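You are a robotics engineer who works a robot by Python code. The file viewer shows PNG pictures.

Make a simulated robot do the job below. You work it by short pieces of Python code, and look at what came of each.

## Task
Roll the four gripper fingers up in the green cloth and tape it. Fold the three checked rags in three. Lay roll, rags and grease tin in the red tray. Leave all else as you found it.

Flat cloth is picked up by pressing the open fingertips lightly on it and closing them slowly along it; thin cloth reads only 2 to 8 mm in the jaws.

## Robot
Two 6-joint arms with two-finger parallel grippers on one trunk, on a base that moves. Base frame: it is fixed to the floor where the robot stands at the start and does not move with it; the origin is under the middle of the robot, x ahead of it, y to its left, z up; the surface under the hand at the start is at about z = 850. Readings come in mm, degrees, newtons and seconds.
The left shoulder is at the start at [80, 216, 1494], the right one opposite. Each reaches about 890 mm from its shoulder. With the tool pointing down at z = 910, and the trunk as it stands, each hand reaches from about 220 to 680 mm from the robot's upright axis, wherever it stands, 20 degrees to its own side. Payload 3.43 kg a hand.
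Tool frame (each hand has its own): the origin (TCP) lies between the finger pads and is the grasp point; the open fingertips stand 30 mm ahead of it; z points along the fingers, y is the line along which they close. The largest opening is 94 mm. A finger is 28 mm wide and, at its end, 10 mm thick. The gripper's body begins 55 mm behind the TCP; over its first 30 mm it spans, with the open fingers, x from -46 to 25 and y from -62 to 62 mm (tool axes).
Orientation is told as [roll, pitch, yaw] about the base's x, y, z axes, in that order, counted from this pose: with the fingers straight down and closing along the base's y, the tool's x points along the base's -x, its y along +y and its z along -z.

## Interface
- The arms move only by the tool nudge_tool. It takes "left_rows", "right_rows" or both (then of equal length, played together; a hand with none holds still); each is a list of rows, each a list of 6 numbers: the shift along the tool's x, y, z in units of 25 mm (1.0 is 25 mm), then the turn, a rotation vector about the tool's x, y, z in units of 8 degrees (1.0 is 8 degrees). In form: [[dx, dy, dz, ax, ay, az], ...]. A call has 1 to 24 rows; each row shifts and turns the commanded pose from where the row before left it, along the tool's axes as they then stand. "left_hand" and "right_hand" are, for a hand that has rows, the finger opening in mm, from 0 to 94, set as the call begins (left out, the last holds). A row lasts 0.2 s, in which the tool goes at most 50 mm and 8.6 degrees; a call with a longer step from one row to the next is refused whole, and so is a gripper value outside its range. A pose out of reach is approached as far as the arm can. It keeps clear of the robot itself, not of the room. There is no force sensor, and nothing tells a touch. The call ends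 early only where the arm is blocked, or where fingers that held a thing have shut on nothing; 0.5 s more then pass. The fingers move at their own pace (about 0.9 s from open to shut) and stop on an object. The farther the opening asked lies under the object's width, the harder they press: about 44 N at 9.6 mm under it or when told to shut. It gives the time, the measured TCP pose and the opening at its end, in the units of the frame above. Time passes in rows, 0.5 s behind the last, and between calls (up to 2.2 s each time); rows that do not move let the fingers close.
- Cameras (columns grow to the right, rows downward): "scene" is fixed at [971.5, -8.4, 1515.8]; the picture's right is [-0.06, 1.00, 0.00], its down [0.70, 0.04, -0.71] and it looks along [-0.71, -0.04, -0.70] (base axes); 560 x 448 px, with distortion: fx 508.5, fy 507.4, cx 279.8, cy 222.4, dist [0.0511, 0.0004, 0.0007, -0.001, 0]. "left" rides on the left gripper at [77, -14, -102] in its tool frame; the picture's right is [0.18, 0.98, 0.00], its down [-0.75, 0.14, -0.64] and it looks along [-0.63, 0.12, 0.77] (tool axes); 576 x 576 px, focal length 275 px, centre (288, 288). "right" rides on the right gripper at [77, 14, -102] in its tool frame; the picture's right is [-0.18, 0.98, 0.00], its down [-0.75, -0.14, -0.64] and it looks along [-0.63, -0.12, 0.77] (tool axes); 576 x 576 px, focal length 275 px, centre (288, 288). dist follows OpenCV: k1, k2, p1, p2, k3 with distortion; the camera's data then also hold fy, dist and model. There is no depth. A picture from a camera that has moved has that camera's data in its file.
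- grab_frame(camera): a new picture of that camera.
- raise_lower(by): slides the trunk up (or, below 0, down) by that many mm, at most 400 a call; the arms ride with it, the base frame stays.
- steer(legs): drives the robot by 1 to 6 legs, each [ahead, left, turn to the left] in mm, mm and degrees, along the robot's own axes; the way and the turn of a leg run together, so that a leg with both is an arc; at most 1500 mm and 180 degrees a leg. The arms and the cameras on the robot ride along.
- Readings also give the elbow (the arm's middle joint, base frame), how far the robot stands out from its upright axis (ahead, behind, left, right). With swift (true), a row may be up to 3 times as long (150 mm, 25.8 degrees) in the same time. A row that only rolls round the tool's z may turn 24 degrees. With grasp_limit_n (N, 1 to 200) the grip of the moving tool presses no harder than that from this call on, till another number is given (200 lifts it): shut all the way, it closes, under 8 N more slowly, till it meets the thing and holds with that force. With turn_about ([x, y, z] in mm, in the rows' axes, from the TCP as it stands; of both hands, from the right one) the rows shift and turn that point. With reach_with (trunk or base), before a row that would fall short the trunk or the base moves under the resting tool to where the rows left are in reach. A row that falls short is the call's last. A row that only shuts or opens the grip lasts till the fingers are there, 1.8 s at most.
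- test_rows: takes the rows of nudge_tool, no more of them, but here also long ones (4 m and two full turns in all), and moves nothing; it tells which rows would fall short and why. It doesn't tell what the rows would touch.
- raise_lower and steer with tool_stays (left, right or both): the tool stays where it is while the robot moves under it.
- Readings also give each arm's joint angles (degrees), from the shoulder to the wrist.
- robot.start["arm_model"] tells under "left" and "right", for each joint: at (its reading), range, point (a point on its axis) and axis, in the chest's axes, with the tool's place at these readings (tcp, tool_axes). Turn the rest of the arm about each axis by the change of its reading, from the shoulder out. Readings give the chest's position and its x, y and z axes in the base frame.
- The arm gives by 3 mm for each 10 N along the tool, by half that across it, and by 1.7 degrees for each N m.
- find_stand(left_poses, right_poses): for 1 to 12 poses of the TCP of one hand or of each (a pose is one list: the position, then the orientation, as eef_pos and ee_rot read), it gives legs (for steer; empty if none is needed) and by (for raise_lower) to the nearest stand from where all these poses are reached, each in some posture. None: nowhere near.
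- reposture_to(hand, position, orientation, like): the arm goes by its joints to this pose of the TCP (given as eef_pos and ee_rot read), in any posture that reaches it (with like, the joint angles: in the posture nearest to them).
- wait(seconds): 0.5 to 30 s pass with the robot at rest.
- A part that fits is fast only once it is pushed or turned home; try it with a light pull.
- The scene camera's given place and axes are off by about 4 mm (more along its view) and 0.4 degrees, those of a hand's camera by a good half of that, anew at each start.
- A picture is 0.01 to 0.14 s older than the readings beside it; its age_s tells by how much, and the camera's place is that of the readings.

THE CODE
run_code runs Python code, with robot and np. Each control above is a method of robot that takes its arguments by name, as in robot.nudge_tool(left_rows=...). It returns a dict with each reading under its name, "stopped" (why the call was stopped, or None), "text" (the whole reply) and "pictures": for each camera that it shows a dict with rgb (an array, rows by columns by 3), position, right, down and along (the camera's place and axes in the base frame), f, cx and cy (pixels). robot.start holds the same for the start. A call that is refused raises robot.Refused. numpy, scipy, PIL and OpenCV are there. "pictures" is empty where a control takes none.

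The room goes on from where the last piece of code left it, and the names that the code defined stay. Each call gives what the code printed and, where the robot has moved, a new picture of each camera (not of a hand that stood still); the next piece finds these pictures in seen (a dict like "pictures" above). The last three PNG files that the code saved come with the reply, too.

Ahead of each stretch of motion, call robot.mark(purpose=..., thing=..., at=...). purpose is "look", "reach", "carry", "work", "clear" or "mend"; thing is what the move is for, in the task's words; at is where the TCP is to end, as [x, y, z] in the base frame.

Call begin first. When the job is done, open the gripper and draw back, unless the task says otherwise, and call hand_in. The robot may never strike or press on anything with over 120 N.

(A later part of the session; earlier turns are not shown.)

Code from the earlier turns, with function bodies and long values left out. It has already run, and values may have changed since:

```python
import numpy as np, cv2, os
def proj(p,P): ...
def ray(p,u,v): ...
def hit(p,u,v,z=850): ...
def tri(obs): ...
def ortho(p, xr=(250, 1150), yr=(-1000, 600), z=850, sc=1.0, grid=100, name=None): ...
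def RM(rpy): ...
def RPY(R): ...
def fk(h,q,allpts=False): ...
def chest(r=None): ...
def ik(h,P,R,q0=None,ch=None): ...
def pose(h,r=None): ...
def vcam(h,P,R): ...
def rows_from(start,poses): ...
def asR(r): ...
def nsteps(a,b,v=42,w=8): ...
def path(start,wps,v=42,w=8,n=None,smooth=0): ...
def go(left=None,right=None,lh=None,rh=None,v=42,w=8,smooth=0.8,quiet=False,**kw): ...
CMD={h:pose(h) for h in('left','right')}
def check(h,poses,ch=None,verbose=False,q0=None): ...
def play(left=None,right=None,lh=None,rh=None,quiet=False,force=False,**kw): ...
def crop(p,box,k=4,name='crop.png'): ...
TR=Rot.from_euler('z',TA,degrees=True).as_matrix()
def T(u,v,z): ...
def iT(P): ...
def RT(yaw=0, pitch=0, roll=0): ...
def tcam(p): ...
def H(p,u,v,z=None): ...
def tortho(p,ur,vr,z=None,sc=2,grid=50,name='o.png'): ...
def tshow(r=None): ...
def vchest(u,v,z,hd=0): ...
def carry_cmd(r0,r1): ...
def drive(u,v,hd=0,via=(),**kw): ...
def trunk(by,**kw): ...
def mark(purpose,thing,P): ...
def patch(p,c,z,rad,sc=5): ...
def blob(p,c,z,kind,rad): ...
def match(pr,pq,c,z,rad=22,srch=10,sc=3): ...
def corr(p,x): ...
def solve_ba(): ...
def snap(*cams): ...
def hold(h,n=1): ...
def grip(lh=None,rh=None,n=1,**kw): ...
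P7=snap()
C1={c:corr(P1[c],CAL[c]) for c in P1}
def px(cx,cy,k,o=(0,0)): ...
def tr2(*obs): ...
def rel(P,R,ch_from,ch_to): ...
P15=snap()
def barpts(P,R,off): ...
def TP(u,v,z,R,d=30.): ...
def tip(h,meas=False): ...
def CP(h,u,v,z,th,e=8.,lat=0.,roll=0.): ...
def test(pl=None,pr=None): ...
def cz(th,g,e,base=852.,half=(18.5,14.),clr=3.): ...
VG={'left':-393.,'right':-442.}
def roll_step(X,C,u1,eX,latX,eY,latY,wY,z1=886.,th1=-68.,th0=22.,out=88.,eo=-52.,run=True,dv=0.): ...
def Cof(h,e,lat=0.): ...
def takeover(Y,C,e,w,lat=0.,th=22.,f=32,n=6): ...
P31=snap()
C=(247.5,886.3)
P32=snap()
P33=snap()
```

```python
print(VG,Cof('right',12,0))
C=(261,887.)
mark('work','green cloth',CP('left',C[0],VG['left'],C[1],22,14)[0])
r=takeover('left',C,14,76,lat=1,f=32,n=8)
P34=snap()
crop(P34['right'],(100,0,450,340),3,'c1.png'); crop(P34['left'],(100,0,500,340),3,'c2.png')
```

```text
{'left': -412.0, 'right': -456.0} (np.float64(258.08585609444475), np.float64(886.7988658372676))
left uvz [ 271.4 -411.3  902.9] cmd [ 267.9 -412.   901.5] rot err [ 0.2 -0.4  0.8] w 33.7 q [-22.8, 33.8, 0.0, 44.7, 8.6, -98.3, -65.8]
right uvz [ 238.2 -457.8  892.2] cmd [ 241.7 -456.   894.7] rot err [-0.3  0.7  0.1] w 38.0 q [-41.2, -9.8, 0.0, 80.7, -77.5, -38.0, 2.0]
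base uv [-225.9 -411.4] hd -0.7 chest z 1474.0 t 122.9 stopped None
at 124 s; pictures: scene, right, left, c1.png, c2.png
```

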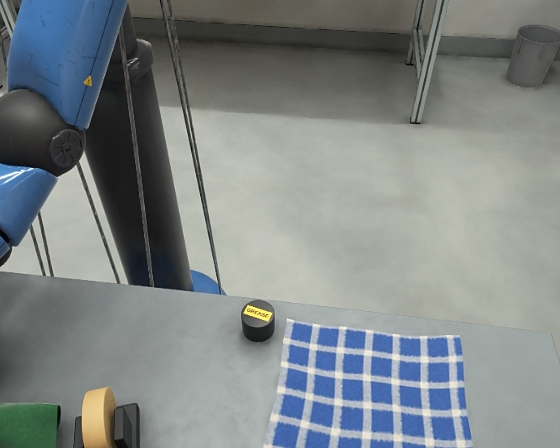

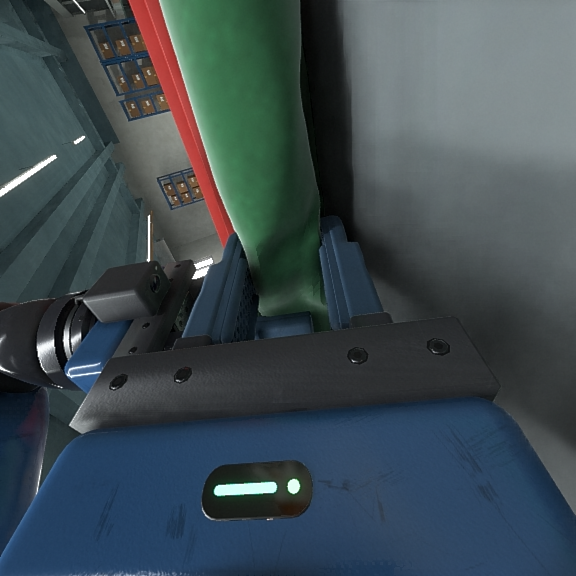

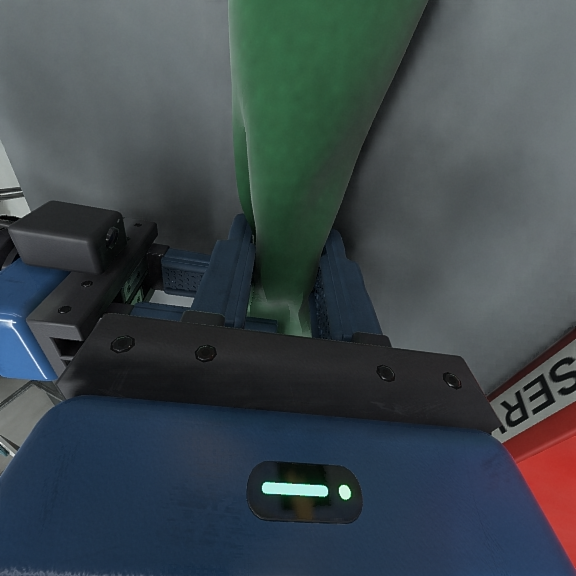

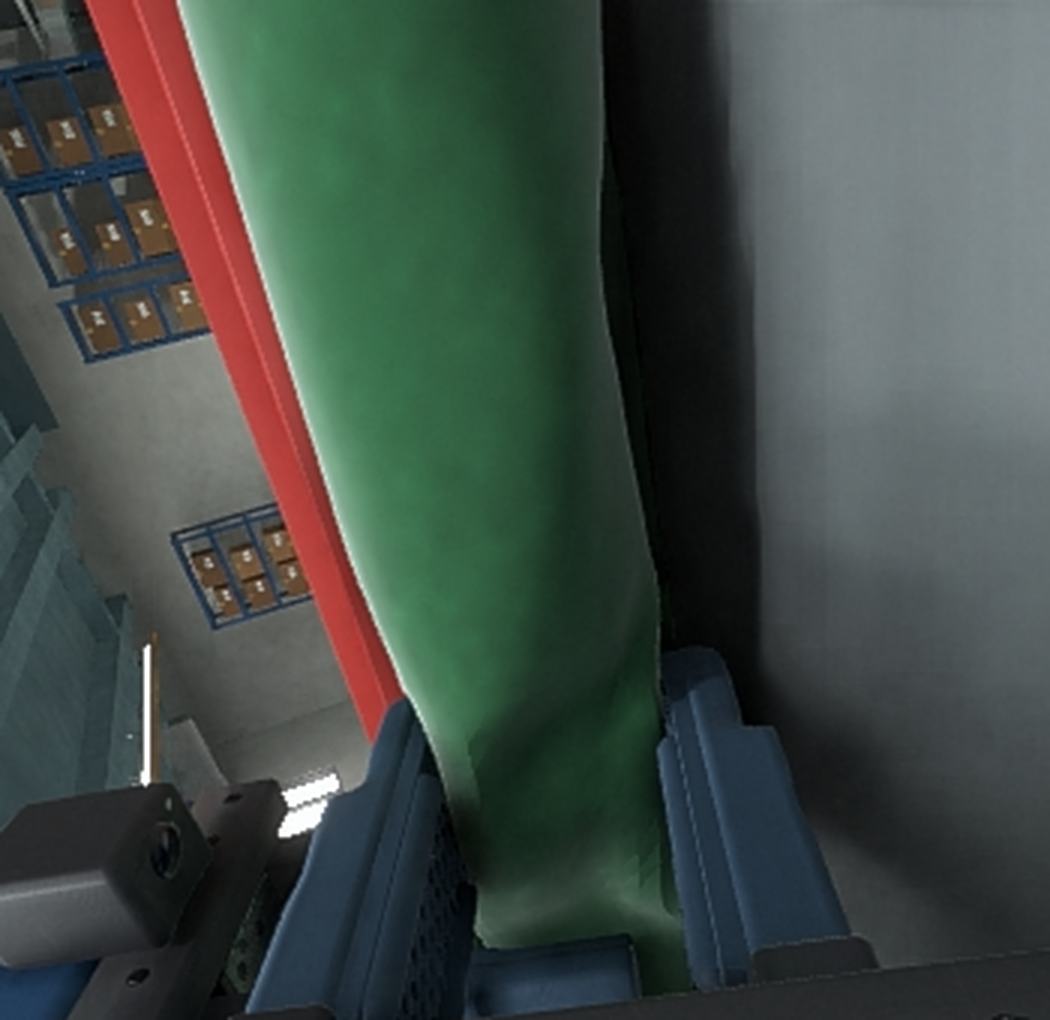

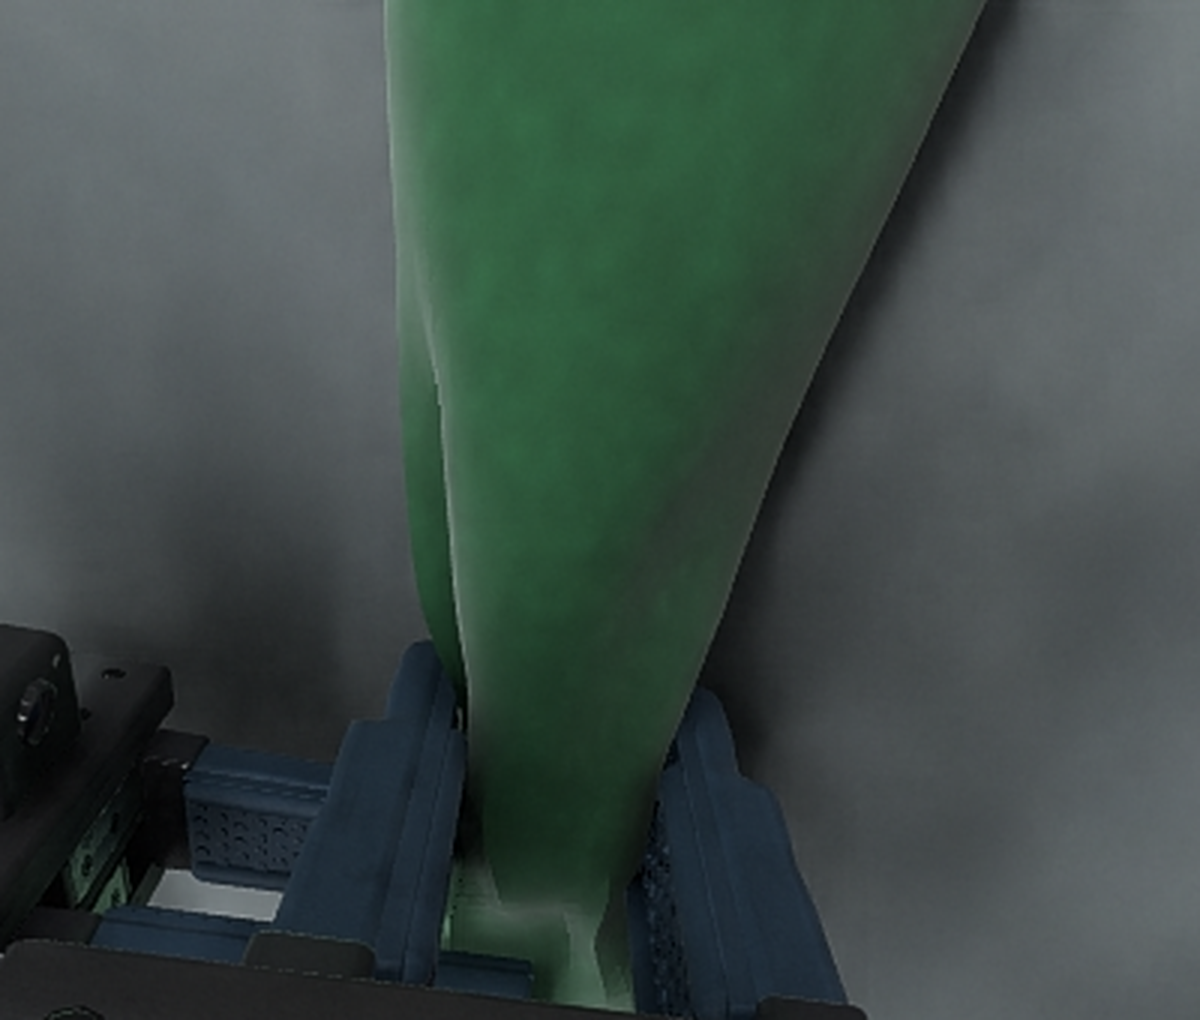

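```python
mark('work','green cloth',CP('left',252,-412,886,-68,14)[0])
roll_step('left',(259.5,887.0),252,14,2,12,1,50,z1=884.5)
P35=snap()
tortho(P35['right'],(150,330),(-600,-330),z=888,sc=4,grid=10,name='o1.png')
crop(P35['right'],(120,0,450,340),3,'c1.png'); crop(P35['left'],(120,0,450,340),3,'c2.png')
```

```text
every row is in reach (0, np.float64(3.5), array([ -20.2,   23.8,    0. ,   73.5,    4.9, -110.4,  -69.3])) (0, np.float64(15.7), array([-47.4,  -5.5,   0. ,  76. , -78. , -44.9,   6. ]))
left uvz [ 236.9 -411.   891.7] cmd [ 237.9 -412.   892.3] rot err [0.  0.2 0.1] w 31.1 q [-47.5, -5.6, 0.0, 76.2, -77.6, -45.0, 5.7]
right uvz [ 270.7 -460.8  962.1] cmd [ 271.4 -461.   962.1] rot err [-0.4  0.1 -0.1] w 49.9 q [-20.3, 23.9, 0.0, 73.4, 4.7, -110.7, -69.2]
base uv [-226.  -411.5] hd -0.7 chest z 1474.0 t 130.2 stopped None
at 130 s; pictures: scene, right, left, o1.png, c1.png, c2.png
```

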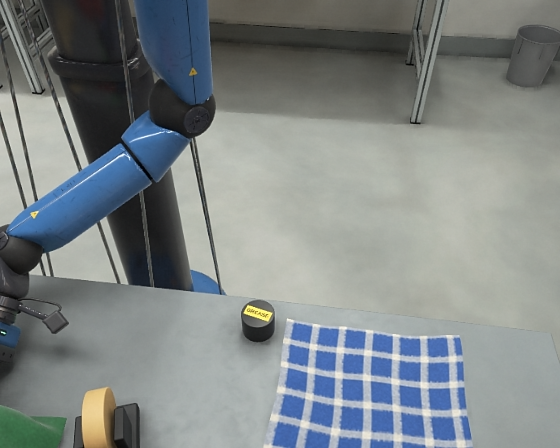

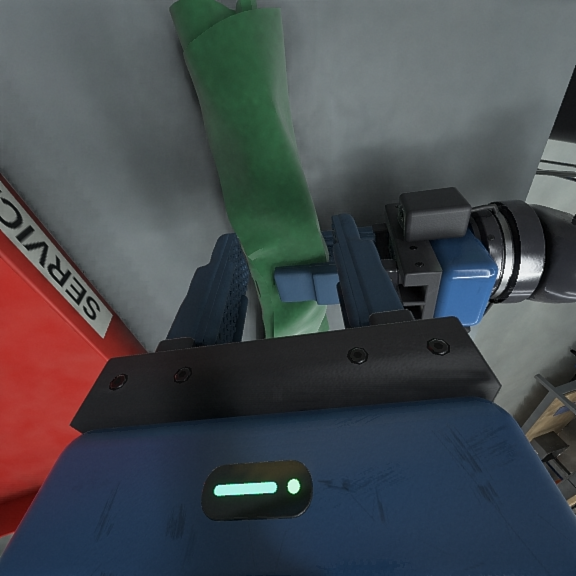

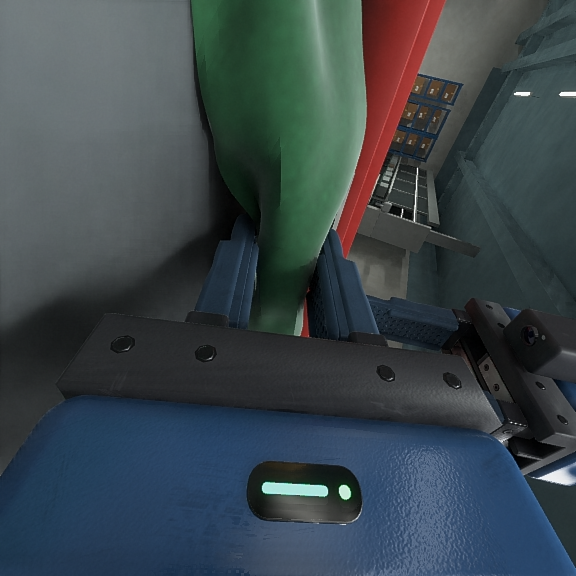

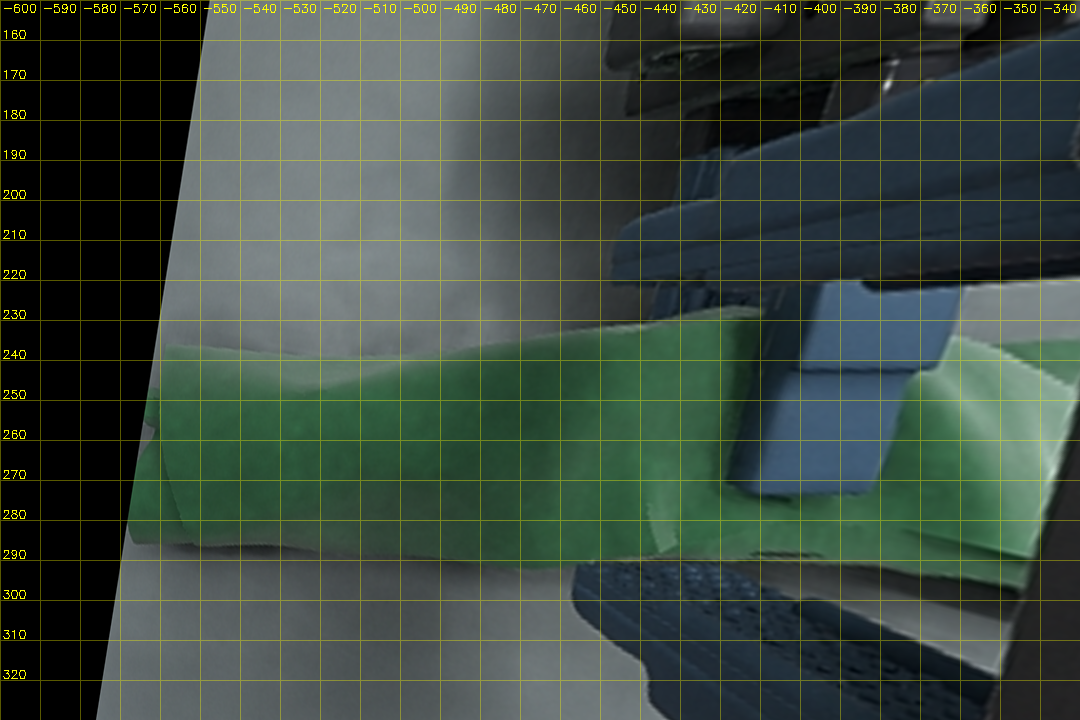

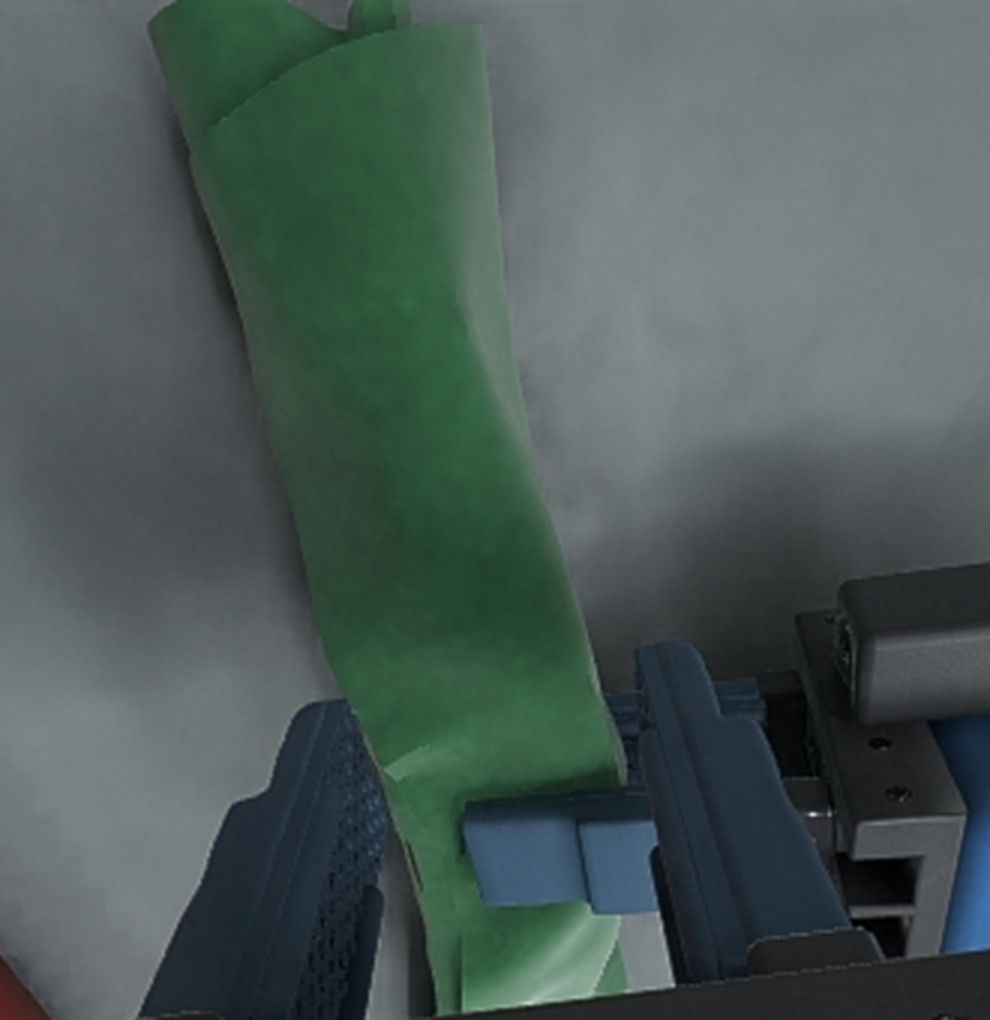

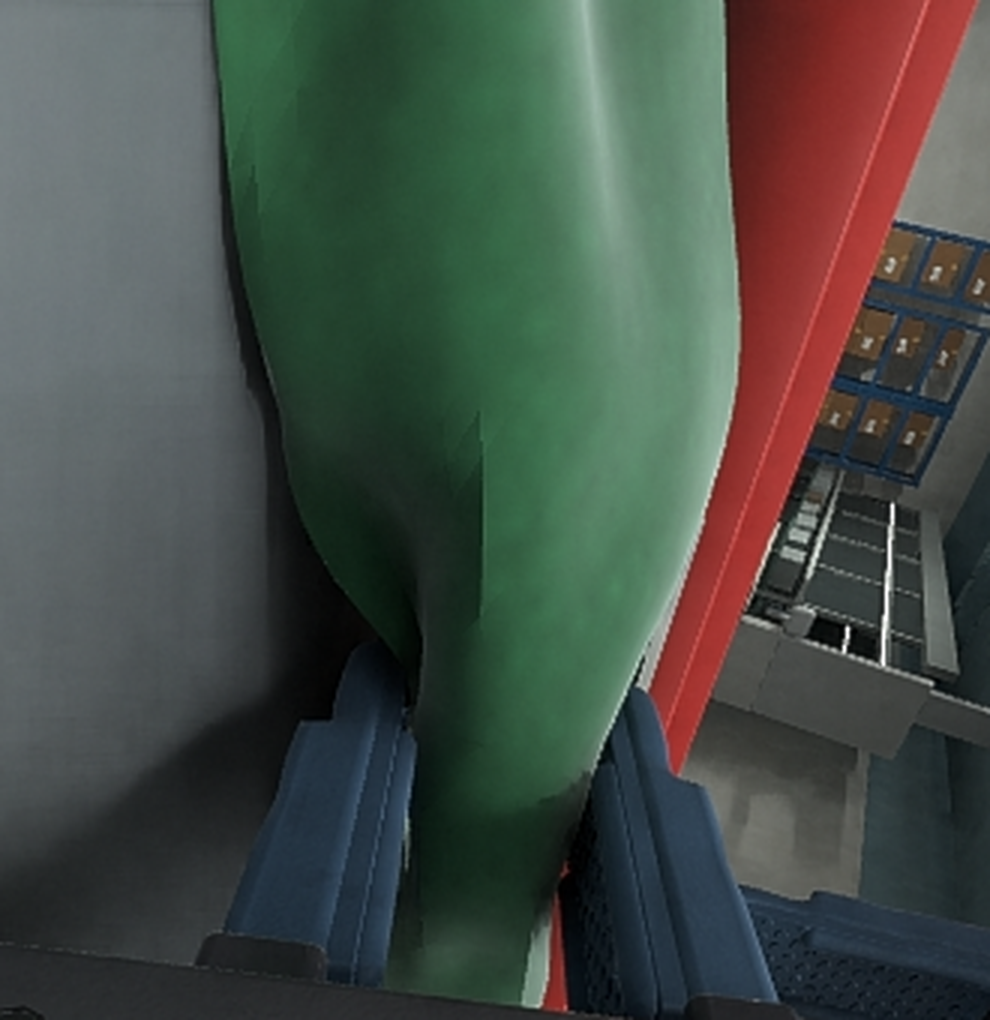

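```python
print(VG,Cof('left',14,0))
C=(258,886.)
mark('work','green cloth',CP('right',C[0],VG['right'],C[1],22,13)[0])
r=takeover('right',C,13,82,lat=0,f=32,n=9)
P36=snap()
crop(P36['right'],(100,0,450,340),3,'c1.png'); crop(P36['left'],(100,0,500,340),3,'c2.png')
```

```text
{'left': -412.0, 'right': -456.0} (np.float64(251.74634921318994), np.float64(885.6545474109046))
left uvz [ 233.3 -411.2  892.8] cmd [ 237.9 -412.   892.3] rot err [0.1 0.1 0.1] w 30.9 q [-48.0, -6.1, 0.0, 76.8, -77.5, -45.7, 5.6]
right uvz [ 266.9 -456.4  902. ] cmd [ 264.4 -456.   901.8] rot err [-0.5 -0.9 -1. ] w 39.3 q [-19.9, 29.8, 0.0, 51.6, 6.9, -101.3, -69.5]
base uv [-226.  -411.5] hd -0.7 chest z 1474.0 t 135.3 stopped None
at 136 s; pictures: scene, right, left, c1.png, c2.png
```

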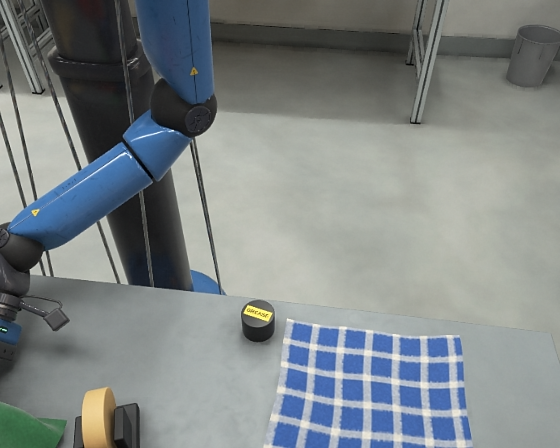

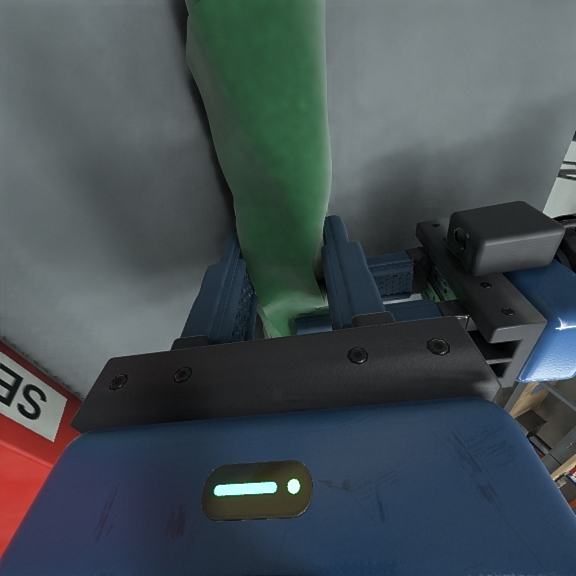

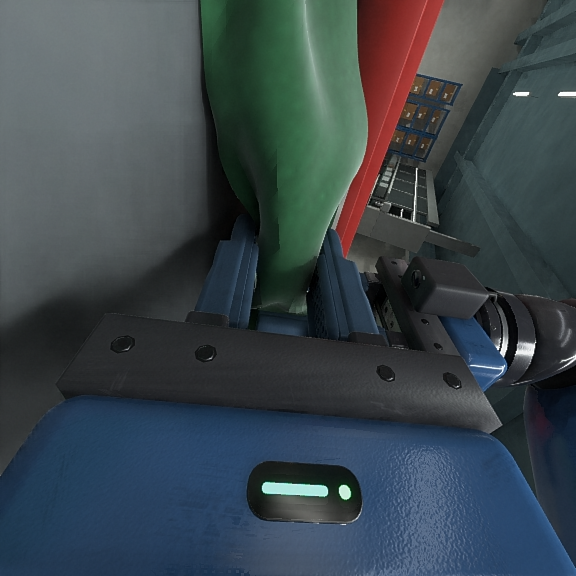

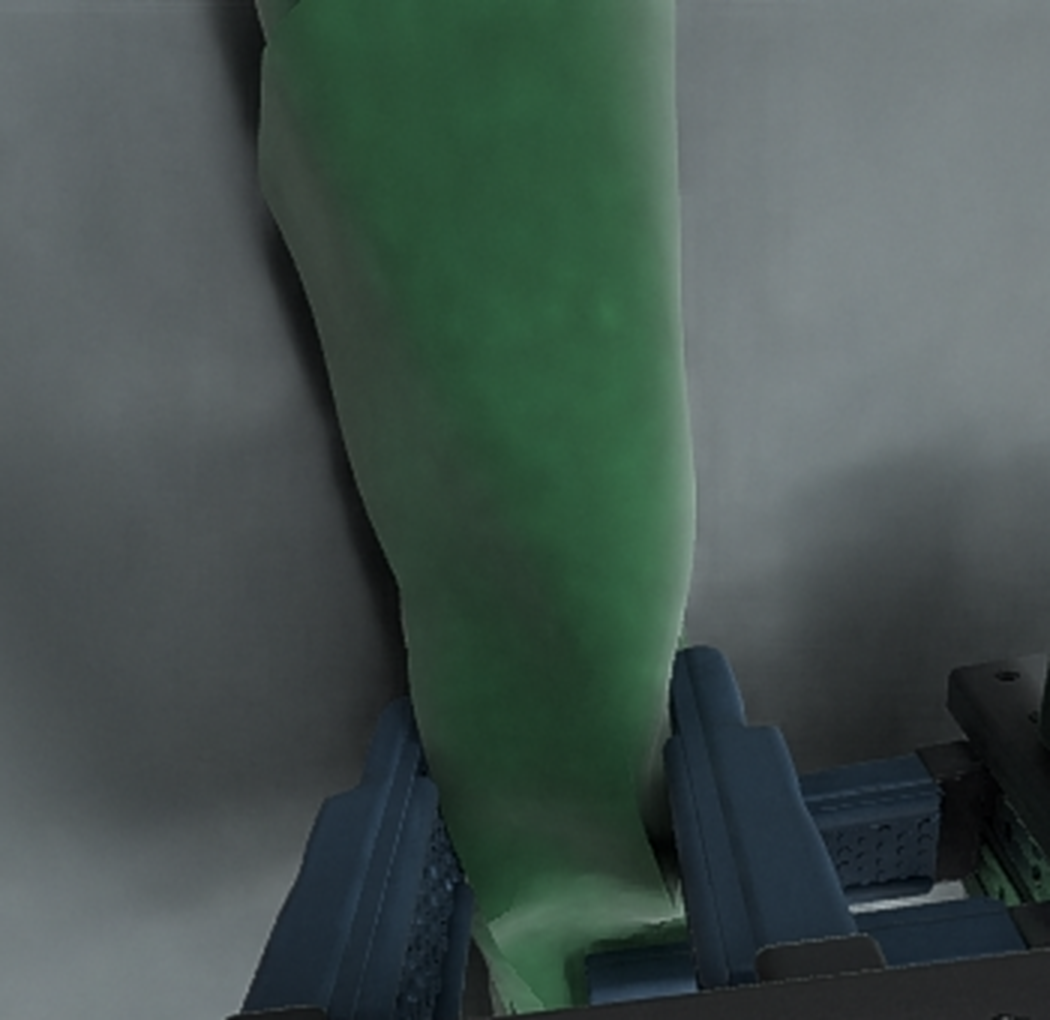

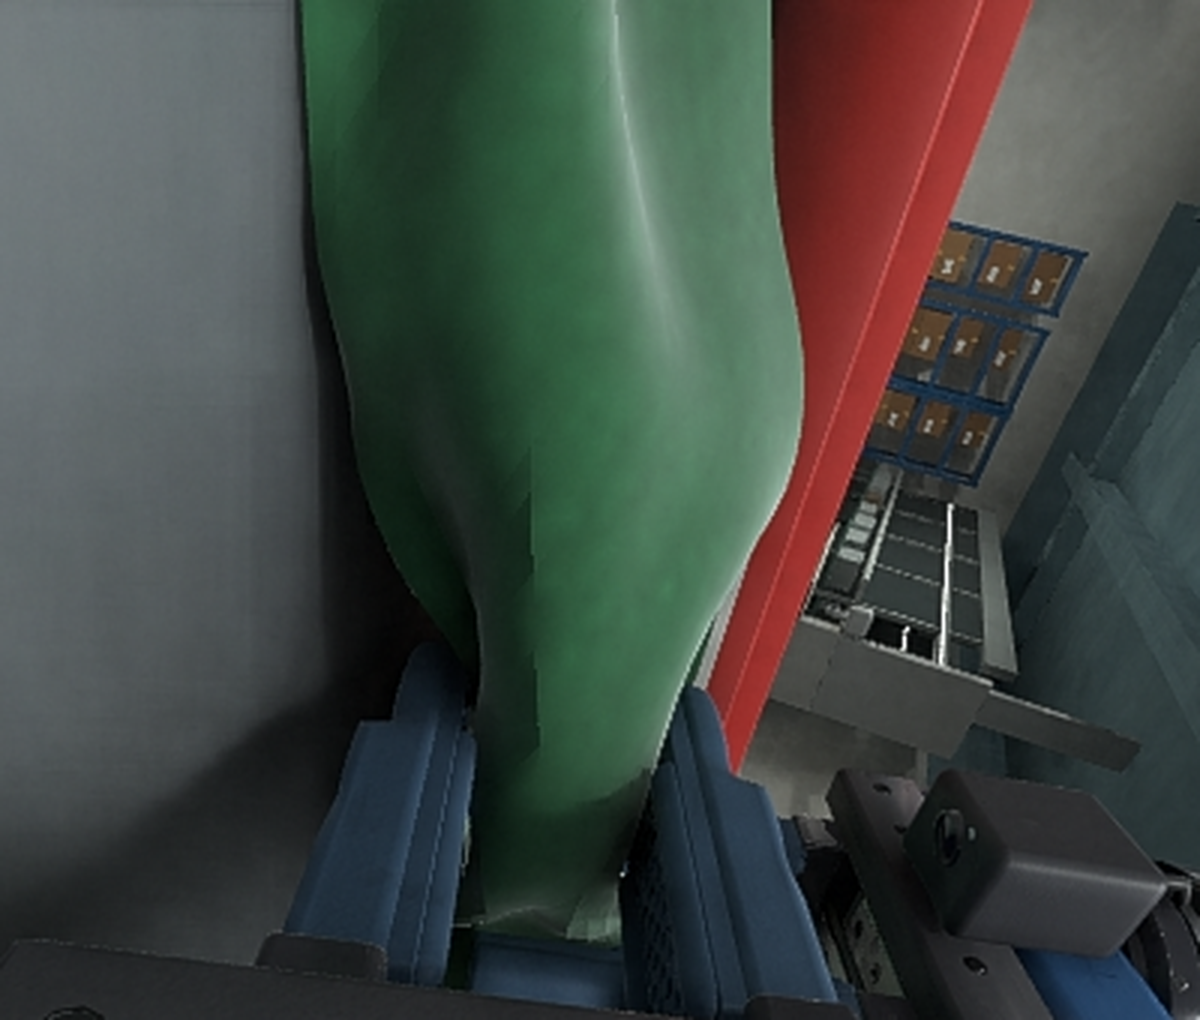

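```python
mark('work','green cloth',CP('right',250,-456,887,-68,13)[0])
roll_step('right',(258,886.),250,13,0,9,-1.6,44,z1=887.5)
P37=snap()
tortho(P37['left'],(150,330),(-520,-260),z=895,sc=4,grid=10,name='o1.png')
crop(P37['right'],(120,0,450,340),3,'c1.png'); crop(P37['left'],(150,0,480,340),3,'c2.png')
```

```text
every row is in reach (0, np.float64(3.8), array([ -23.7,   25.6,    0. ,   71.1,    6.1, -109.5,  -64.2])) (0, np.float64(12.4), array([-42.1, -10.2,   0. ,  80.8, -78.7, -38.7,   3.9]))
left uvz [ 268.9 -406.4  964.3] cmd [ 269.4 -407.   965.1] rot err [ 0.1 -0.1 -0. ] w 43.9 q [-23.7, 25.4, 0.0, 71.5, 5.9, -109.5, -64.2]
right uvz [ 233.7 -456.4  892.7] cmd [ 234.2 -456.   893.9] rot err [-0.4  0.3  0.1] w 38.2 q [-42.1, -10.3, 0.0, 80.9, -78.3, -38.7, 3.1]
base uv [-226.  -411.5] hd -0.7 chest z 1474.0 t 140.6 stopped None
at 141 s; pictures: scene, right, left, o1.png, c1.png, c2.png
```

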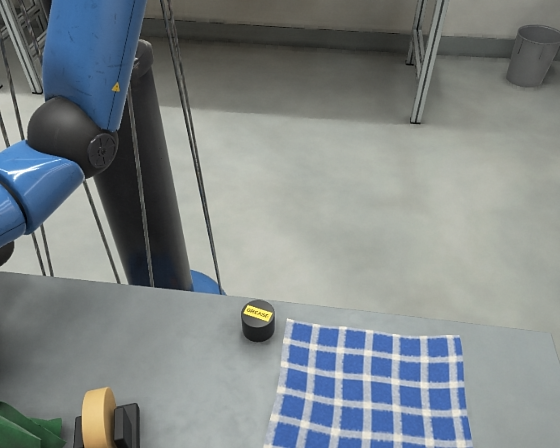

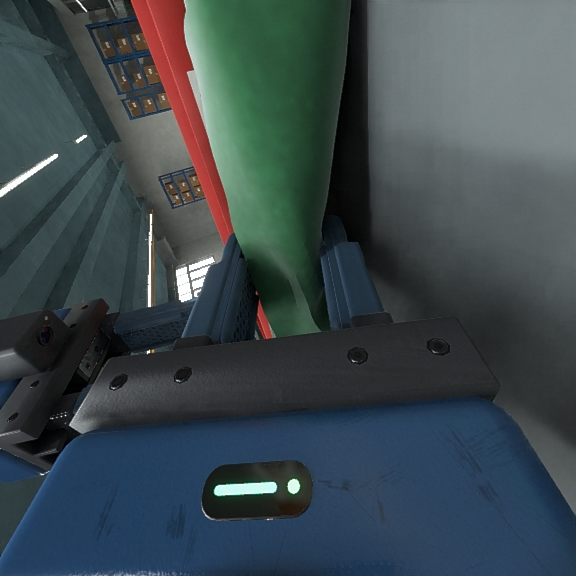

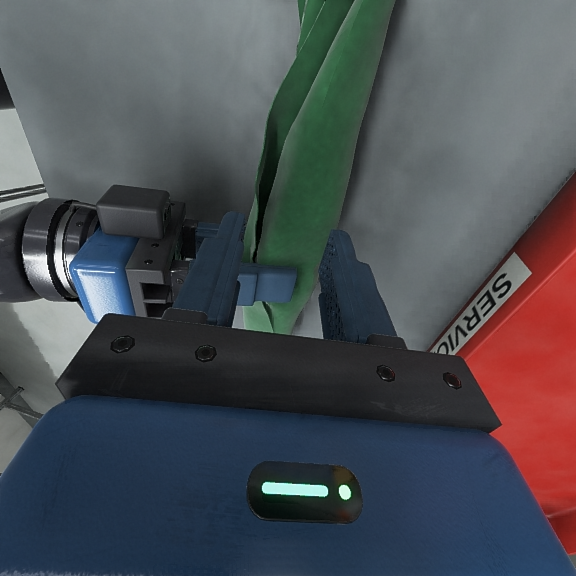

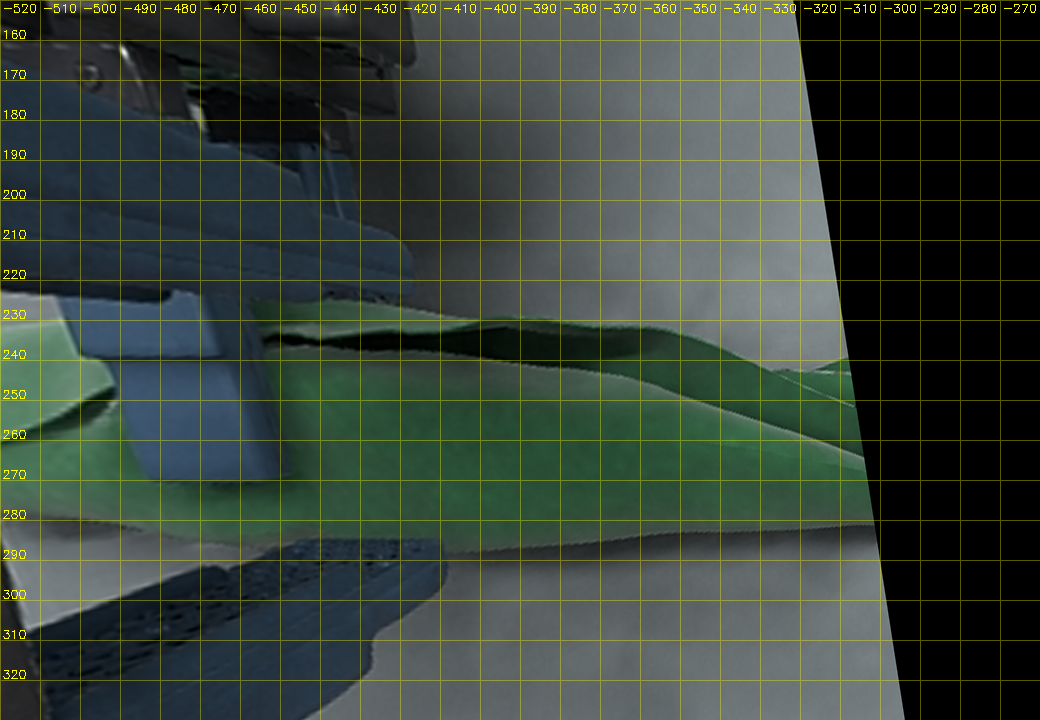

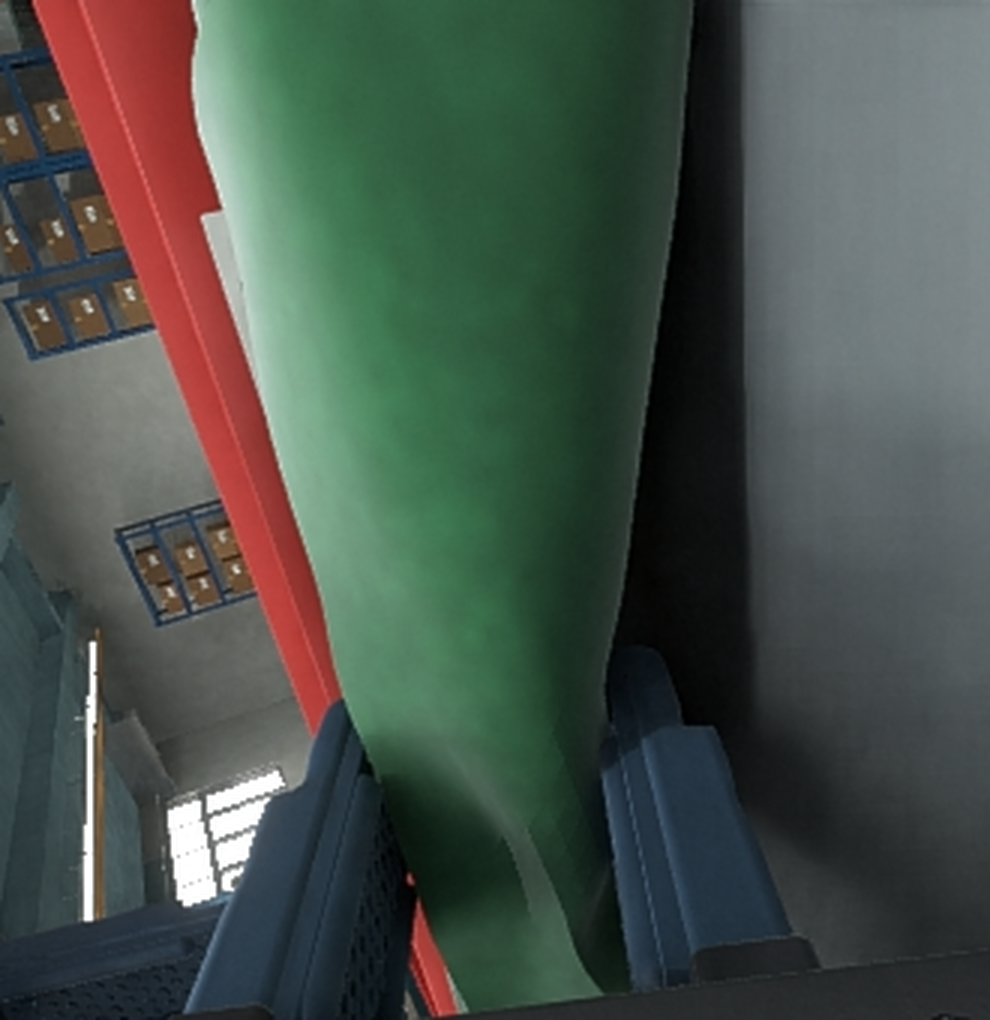

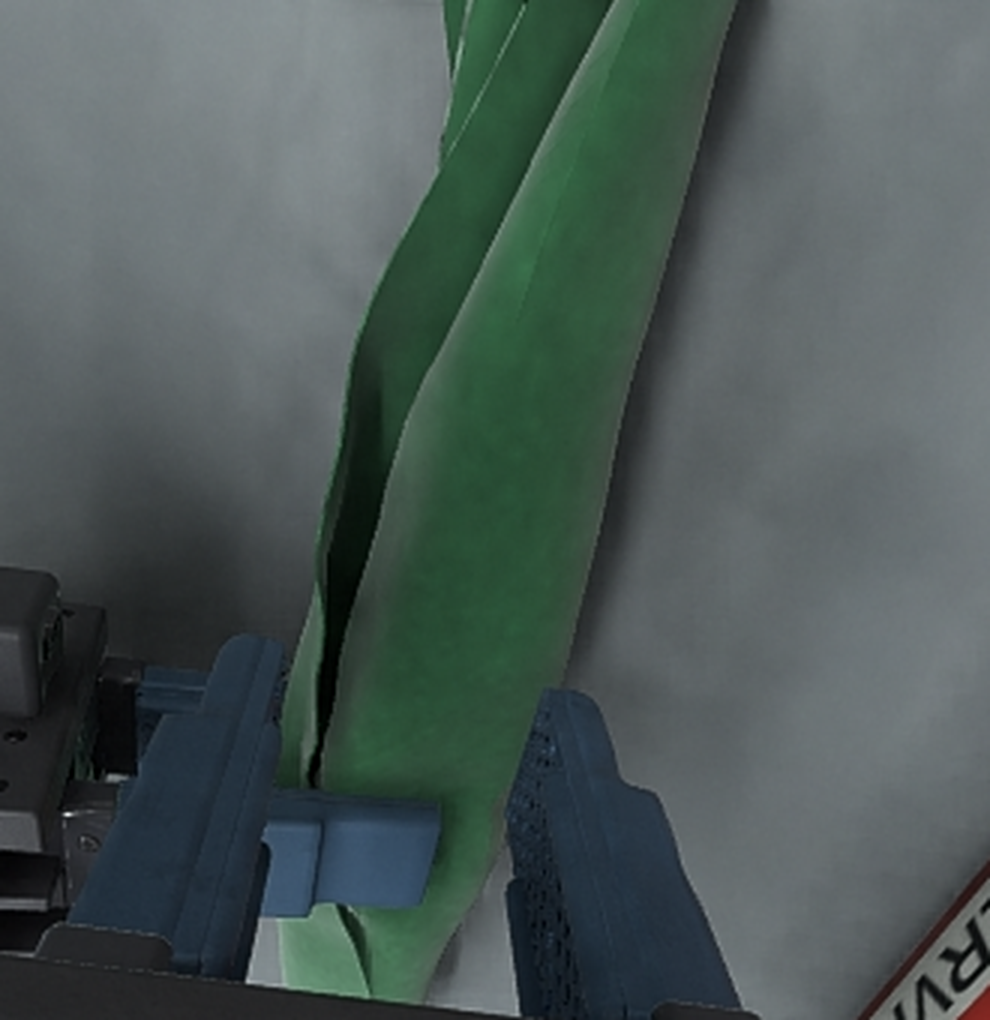

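```python
def frame(z,y):
    z=np.array(z,float); z/=np.linalg.norm(z); y=np.array(y,float); y-=z*(y@z); y/=np.linalg.norm(y)
    return TR@np.array([np.cross(y,z),y,z]).T
root=np.array([319.7,-191,918.6]); tipc=np.array([359.9,-174.8,973.7]); dT=(tipc-root)/np.linalg.norm(tipc-root)
wT=np.cross([0,0,1],dT); wT/=np.linalg.norm(wT); nT=np.cross(dT,wT); print(dT,wT,nT)
RG=frame(-nT,wT); Gp=root+46*dT
appr=TP(*(Gp+50*nT),RG)
mark('reach','tape',TP(*Gp,RG)[0])
wl=[(T(262,-345,1000),RT(-70,-4)),(T(262,-265,1025),RT(-25,-28)),appr]
pl=path(CMD['left'],wl,smooth=1); n=len(pl)
ths=np.interp(np.arange(n),[3,n-2],[-68,-4])
pr=[CP('right',250,-456,np.interp(t,[-68,-40,-20,-4],[887.5,883,877,872]),t,13) for t in ths]
for a in pl: print(iT(a[0]+30*a[1][:,2]).round(),iT(vcam('left',*a)['position']).round())
t=test(pl,pr); print(t,check('left',pl),n)
```

```text
[0.57343847 0.23108714 0.78598159] [-0.37377627  0.92751889  0.        ] [-0.72901277 -0.29378127  0.61824991]
[ 263. -389.  946.] [ 260. -313. 1080.]
[ 263. -371.  956.] [ 241. -298. 1089.]
[ 264. -353.  965.] [ 222. -284. 1096.]
[ 265. -338.  972.] [ 206. -273. 1098.]
[ 267. -325.  977.] [ 193. -264. 1097.]
[ 269. -313.  981.] [ 181. -258. 1094.]
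[ 271. -301.  986.] [ 170. -253. 1091.]
[ 273. -288.  990.] [ 160. -249. 1087.]
[ 275. -275.  995.] [ 152. -247. 1083.]
[ 278. -263.  997.] [ 148. -247. 1076.]
[ 284. -251.  996.] [ 146. -249. 1065.]
[ 289. -241.  994.] [ 148. -252. 1052.]
[ 295. -229.  992.] [ 152. -255. 1040.]
[ 300. -218.  990.] [ 157. -259. 1029.]
[ 305. -207.  988.] [ 165. -262. 1018.]
[ 310. -195.  986.] [ 175. -265. 1008.]
every row is in reach (0, np.float64(5.4), array([-12.8, -10.1,   0. , 110.4, -32.3, -58.7,  41.9])) 16
at 141 s; pictures: scene
```

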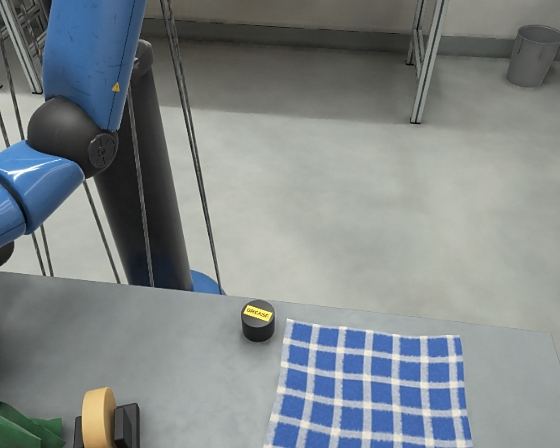

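```python
play(pl,pr)
P38=snap()
crop(P38['right'],(120,0,450,340),3,'c1.png'); crop(P38['left'],(150,100,430,340),4,'c2.png')
```

```text
left uvz [ 286.4 -203.5 1004.1] cmd [ 287.8 -203.9 1004.2] rot err [-0.1 -0.  -0. ] w 43.9 q [-12.6, -10.3, 0.0, 110.6, -32.0, -58.5, 41.7]
right uvz [ 248.6 -455.9  891.6] cmd [ 248.8 -456.   889. ] rot err [ 0.2 -0.1  0.1] w 38.2 q [-24.7, 10.6, 0.0, 80.9, -1.5, -87.7, -66.1]
base uv [-226.  -411.5] hd -0.7 chest z 1474.0 t 144.5 stopped None
at 146 s; pictures: scene, right, left, c1.png, c2.png
```

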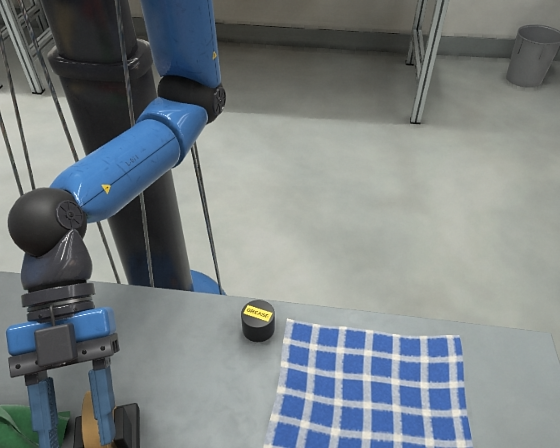

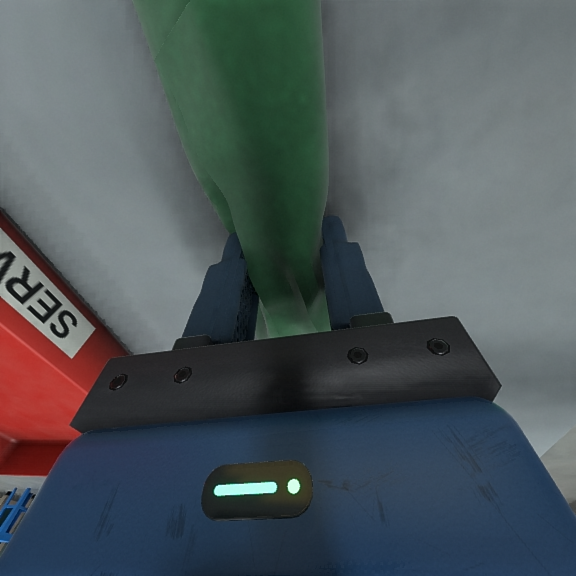

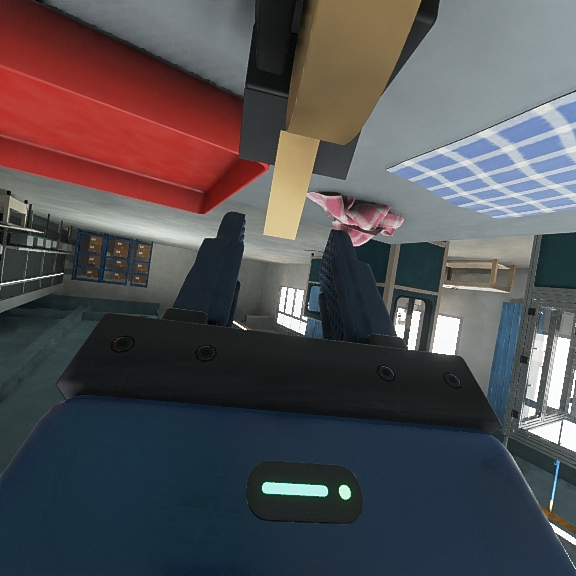

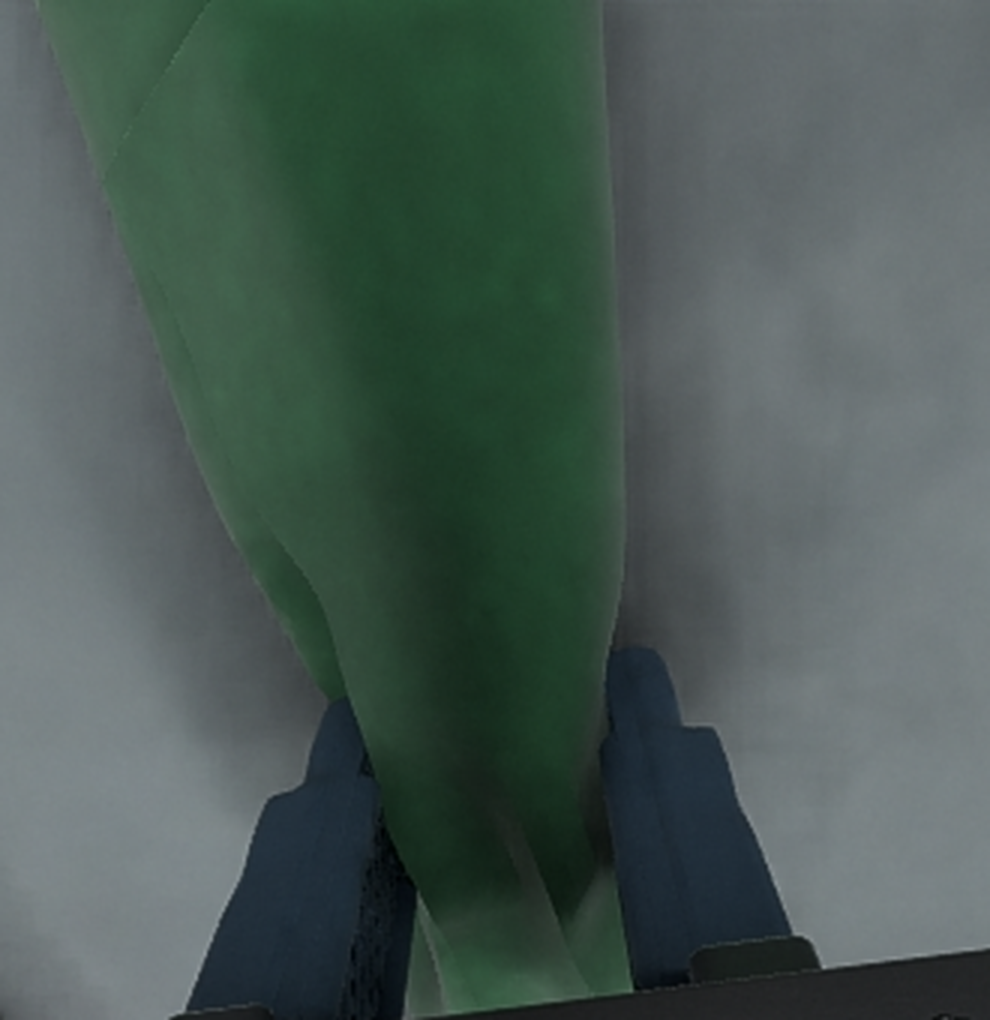

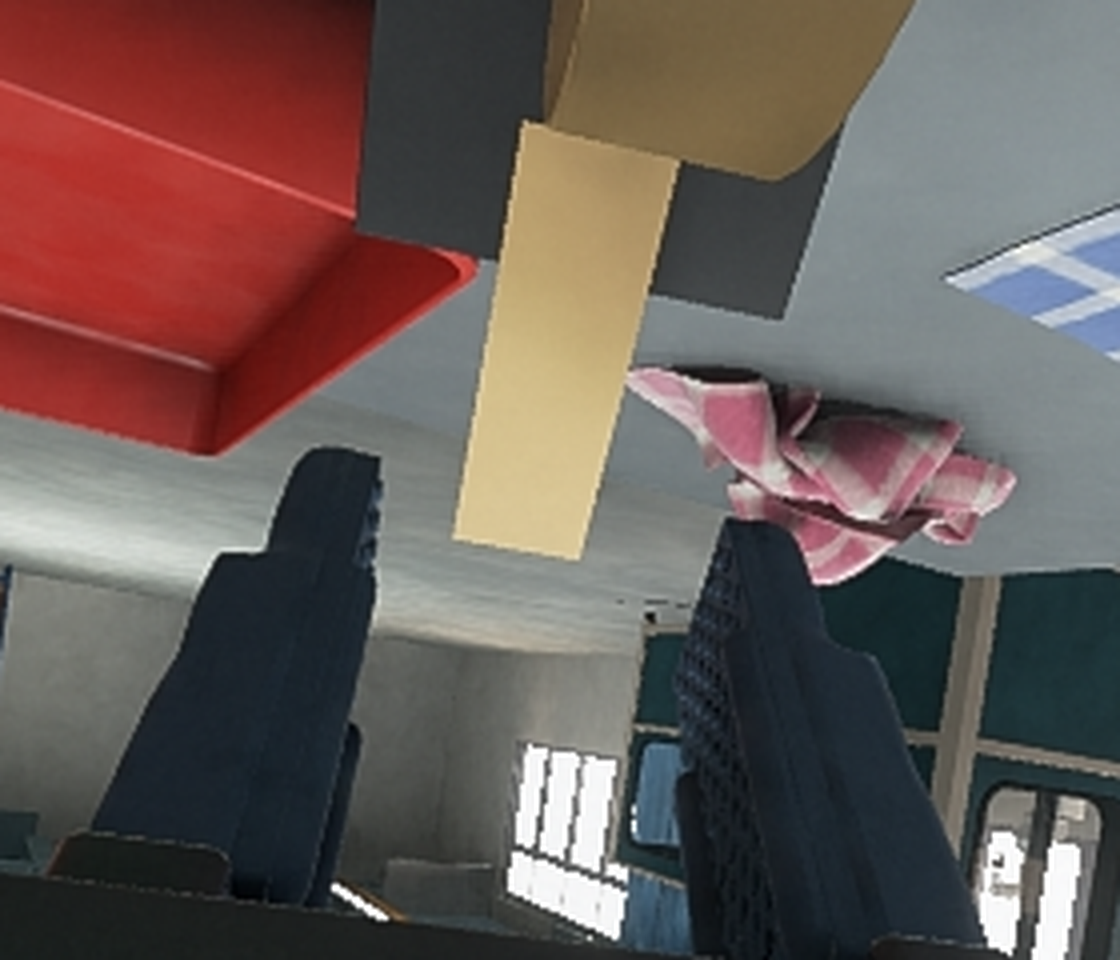

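```python
A=C1['left']; B=P7['left']; D=P38['left']; Q={}
for n,a,b,d in[('tip+',(643,824),(425,408),(580,560)),('tip-',(578,857),(585,665),(454,539)),('root+',(565,527),(390,415),(679,160)),('root-',(498,560),(530,637),(526,121))]:
    Q[n],e=tr2((A,px(*a,6)),(B,px(*b,6,(0,60))),(D,px(*d,4,(150,100)))); print(n,Q[n],e, tr2((B,px(*b,6,(0,60))),(D,px(*d,4,(150,100)))))
print(np.linalg.norm(Q['tip+']-Q['tip-']),np.linalg.norm(Q['root+']-Q['root-']),np.linalg.norm(Q['tip+']-Q['root+']),np.linalg.norm(Q['tip-']-Q['root-']))
# corners seen by the hand camera, on the fitted plane
root=(Q['root+']+Q['root-'])/2; tipc=(Q['tip+']+Q['tip-'])/2; dT=(tipc-root)/np.linalg.norm(tipc-root)
wT=np.cross([0,0,1],dT); wT/=np.linalg.norm(wT); nT=np.cross(dT,wT); print(root,tipc,dT,wT)
for d in[(580,560),(454,539),(679,160),(526,121)]:
    c=tcam(D); r_=ray(c,*px(*d,4,(150,100))); X=c['position']+r_*((root-c['position'])@nT)/(r_@nT); print(((X-root)@np.array([dT,wT]).T).round(1))
crop(P15['left'],(290,190,400,320),8,'c1.png')
```

```text
tip+ [ 355.8 -163.6  973.9] [1.3 0.4 1. ] (array([ 356.3, -163.9,  974.7]), array([0.1, 0.1]))
tip- [ 364.5 -186.2  974.5] [0.9 0.6 0.4] (array([ 364.2, -186.6,  974.8]), array([0.1, 0.1]))
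root+ [ 315.8 -178.5  919.7] [1.3 0.8 0.7] (array([ 315.7, -179.1,  920.4]), array([0.1, 0.1]))
root- [ 323.9 -202.2  919.5] [1.8 2.5 1.1] (array([ 323.6, -203. ,  920.4]), array([1.7, 1.7]))
24.224161492196167 25.04675627701118 68.99021669773181 70.20940107991238
[ 319.85 -190.35  919.6 ] [ 360.15 -174.9   974.2 ] [0.57903539 0.22198751 0.78449956] [-0.35796968  0.93373321  0.        ]
[70.2 11.6]
[ 70.2 -12.4]
[ 0.8 12. ]
[  0.1 -11.4]
at 146 s; pictures: c1.png
```

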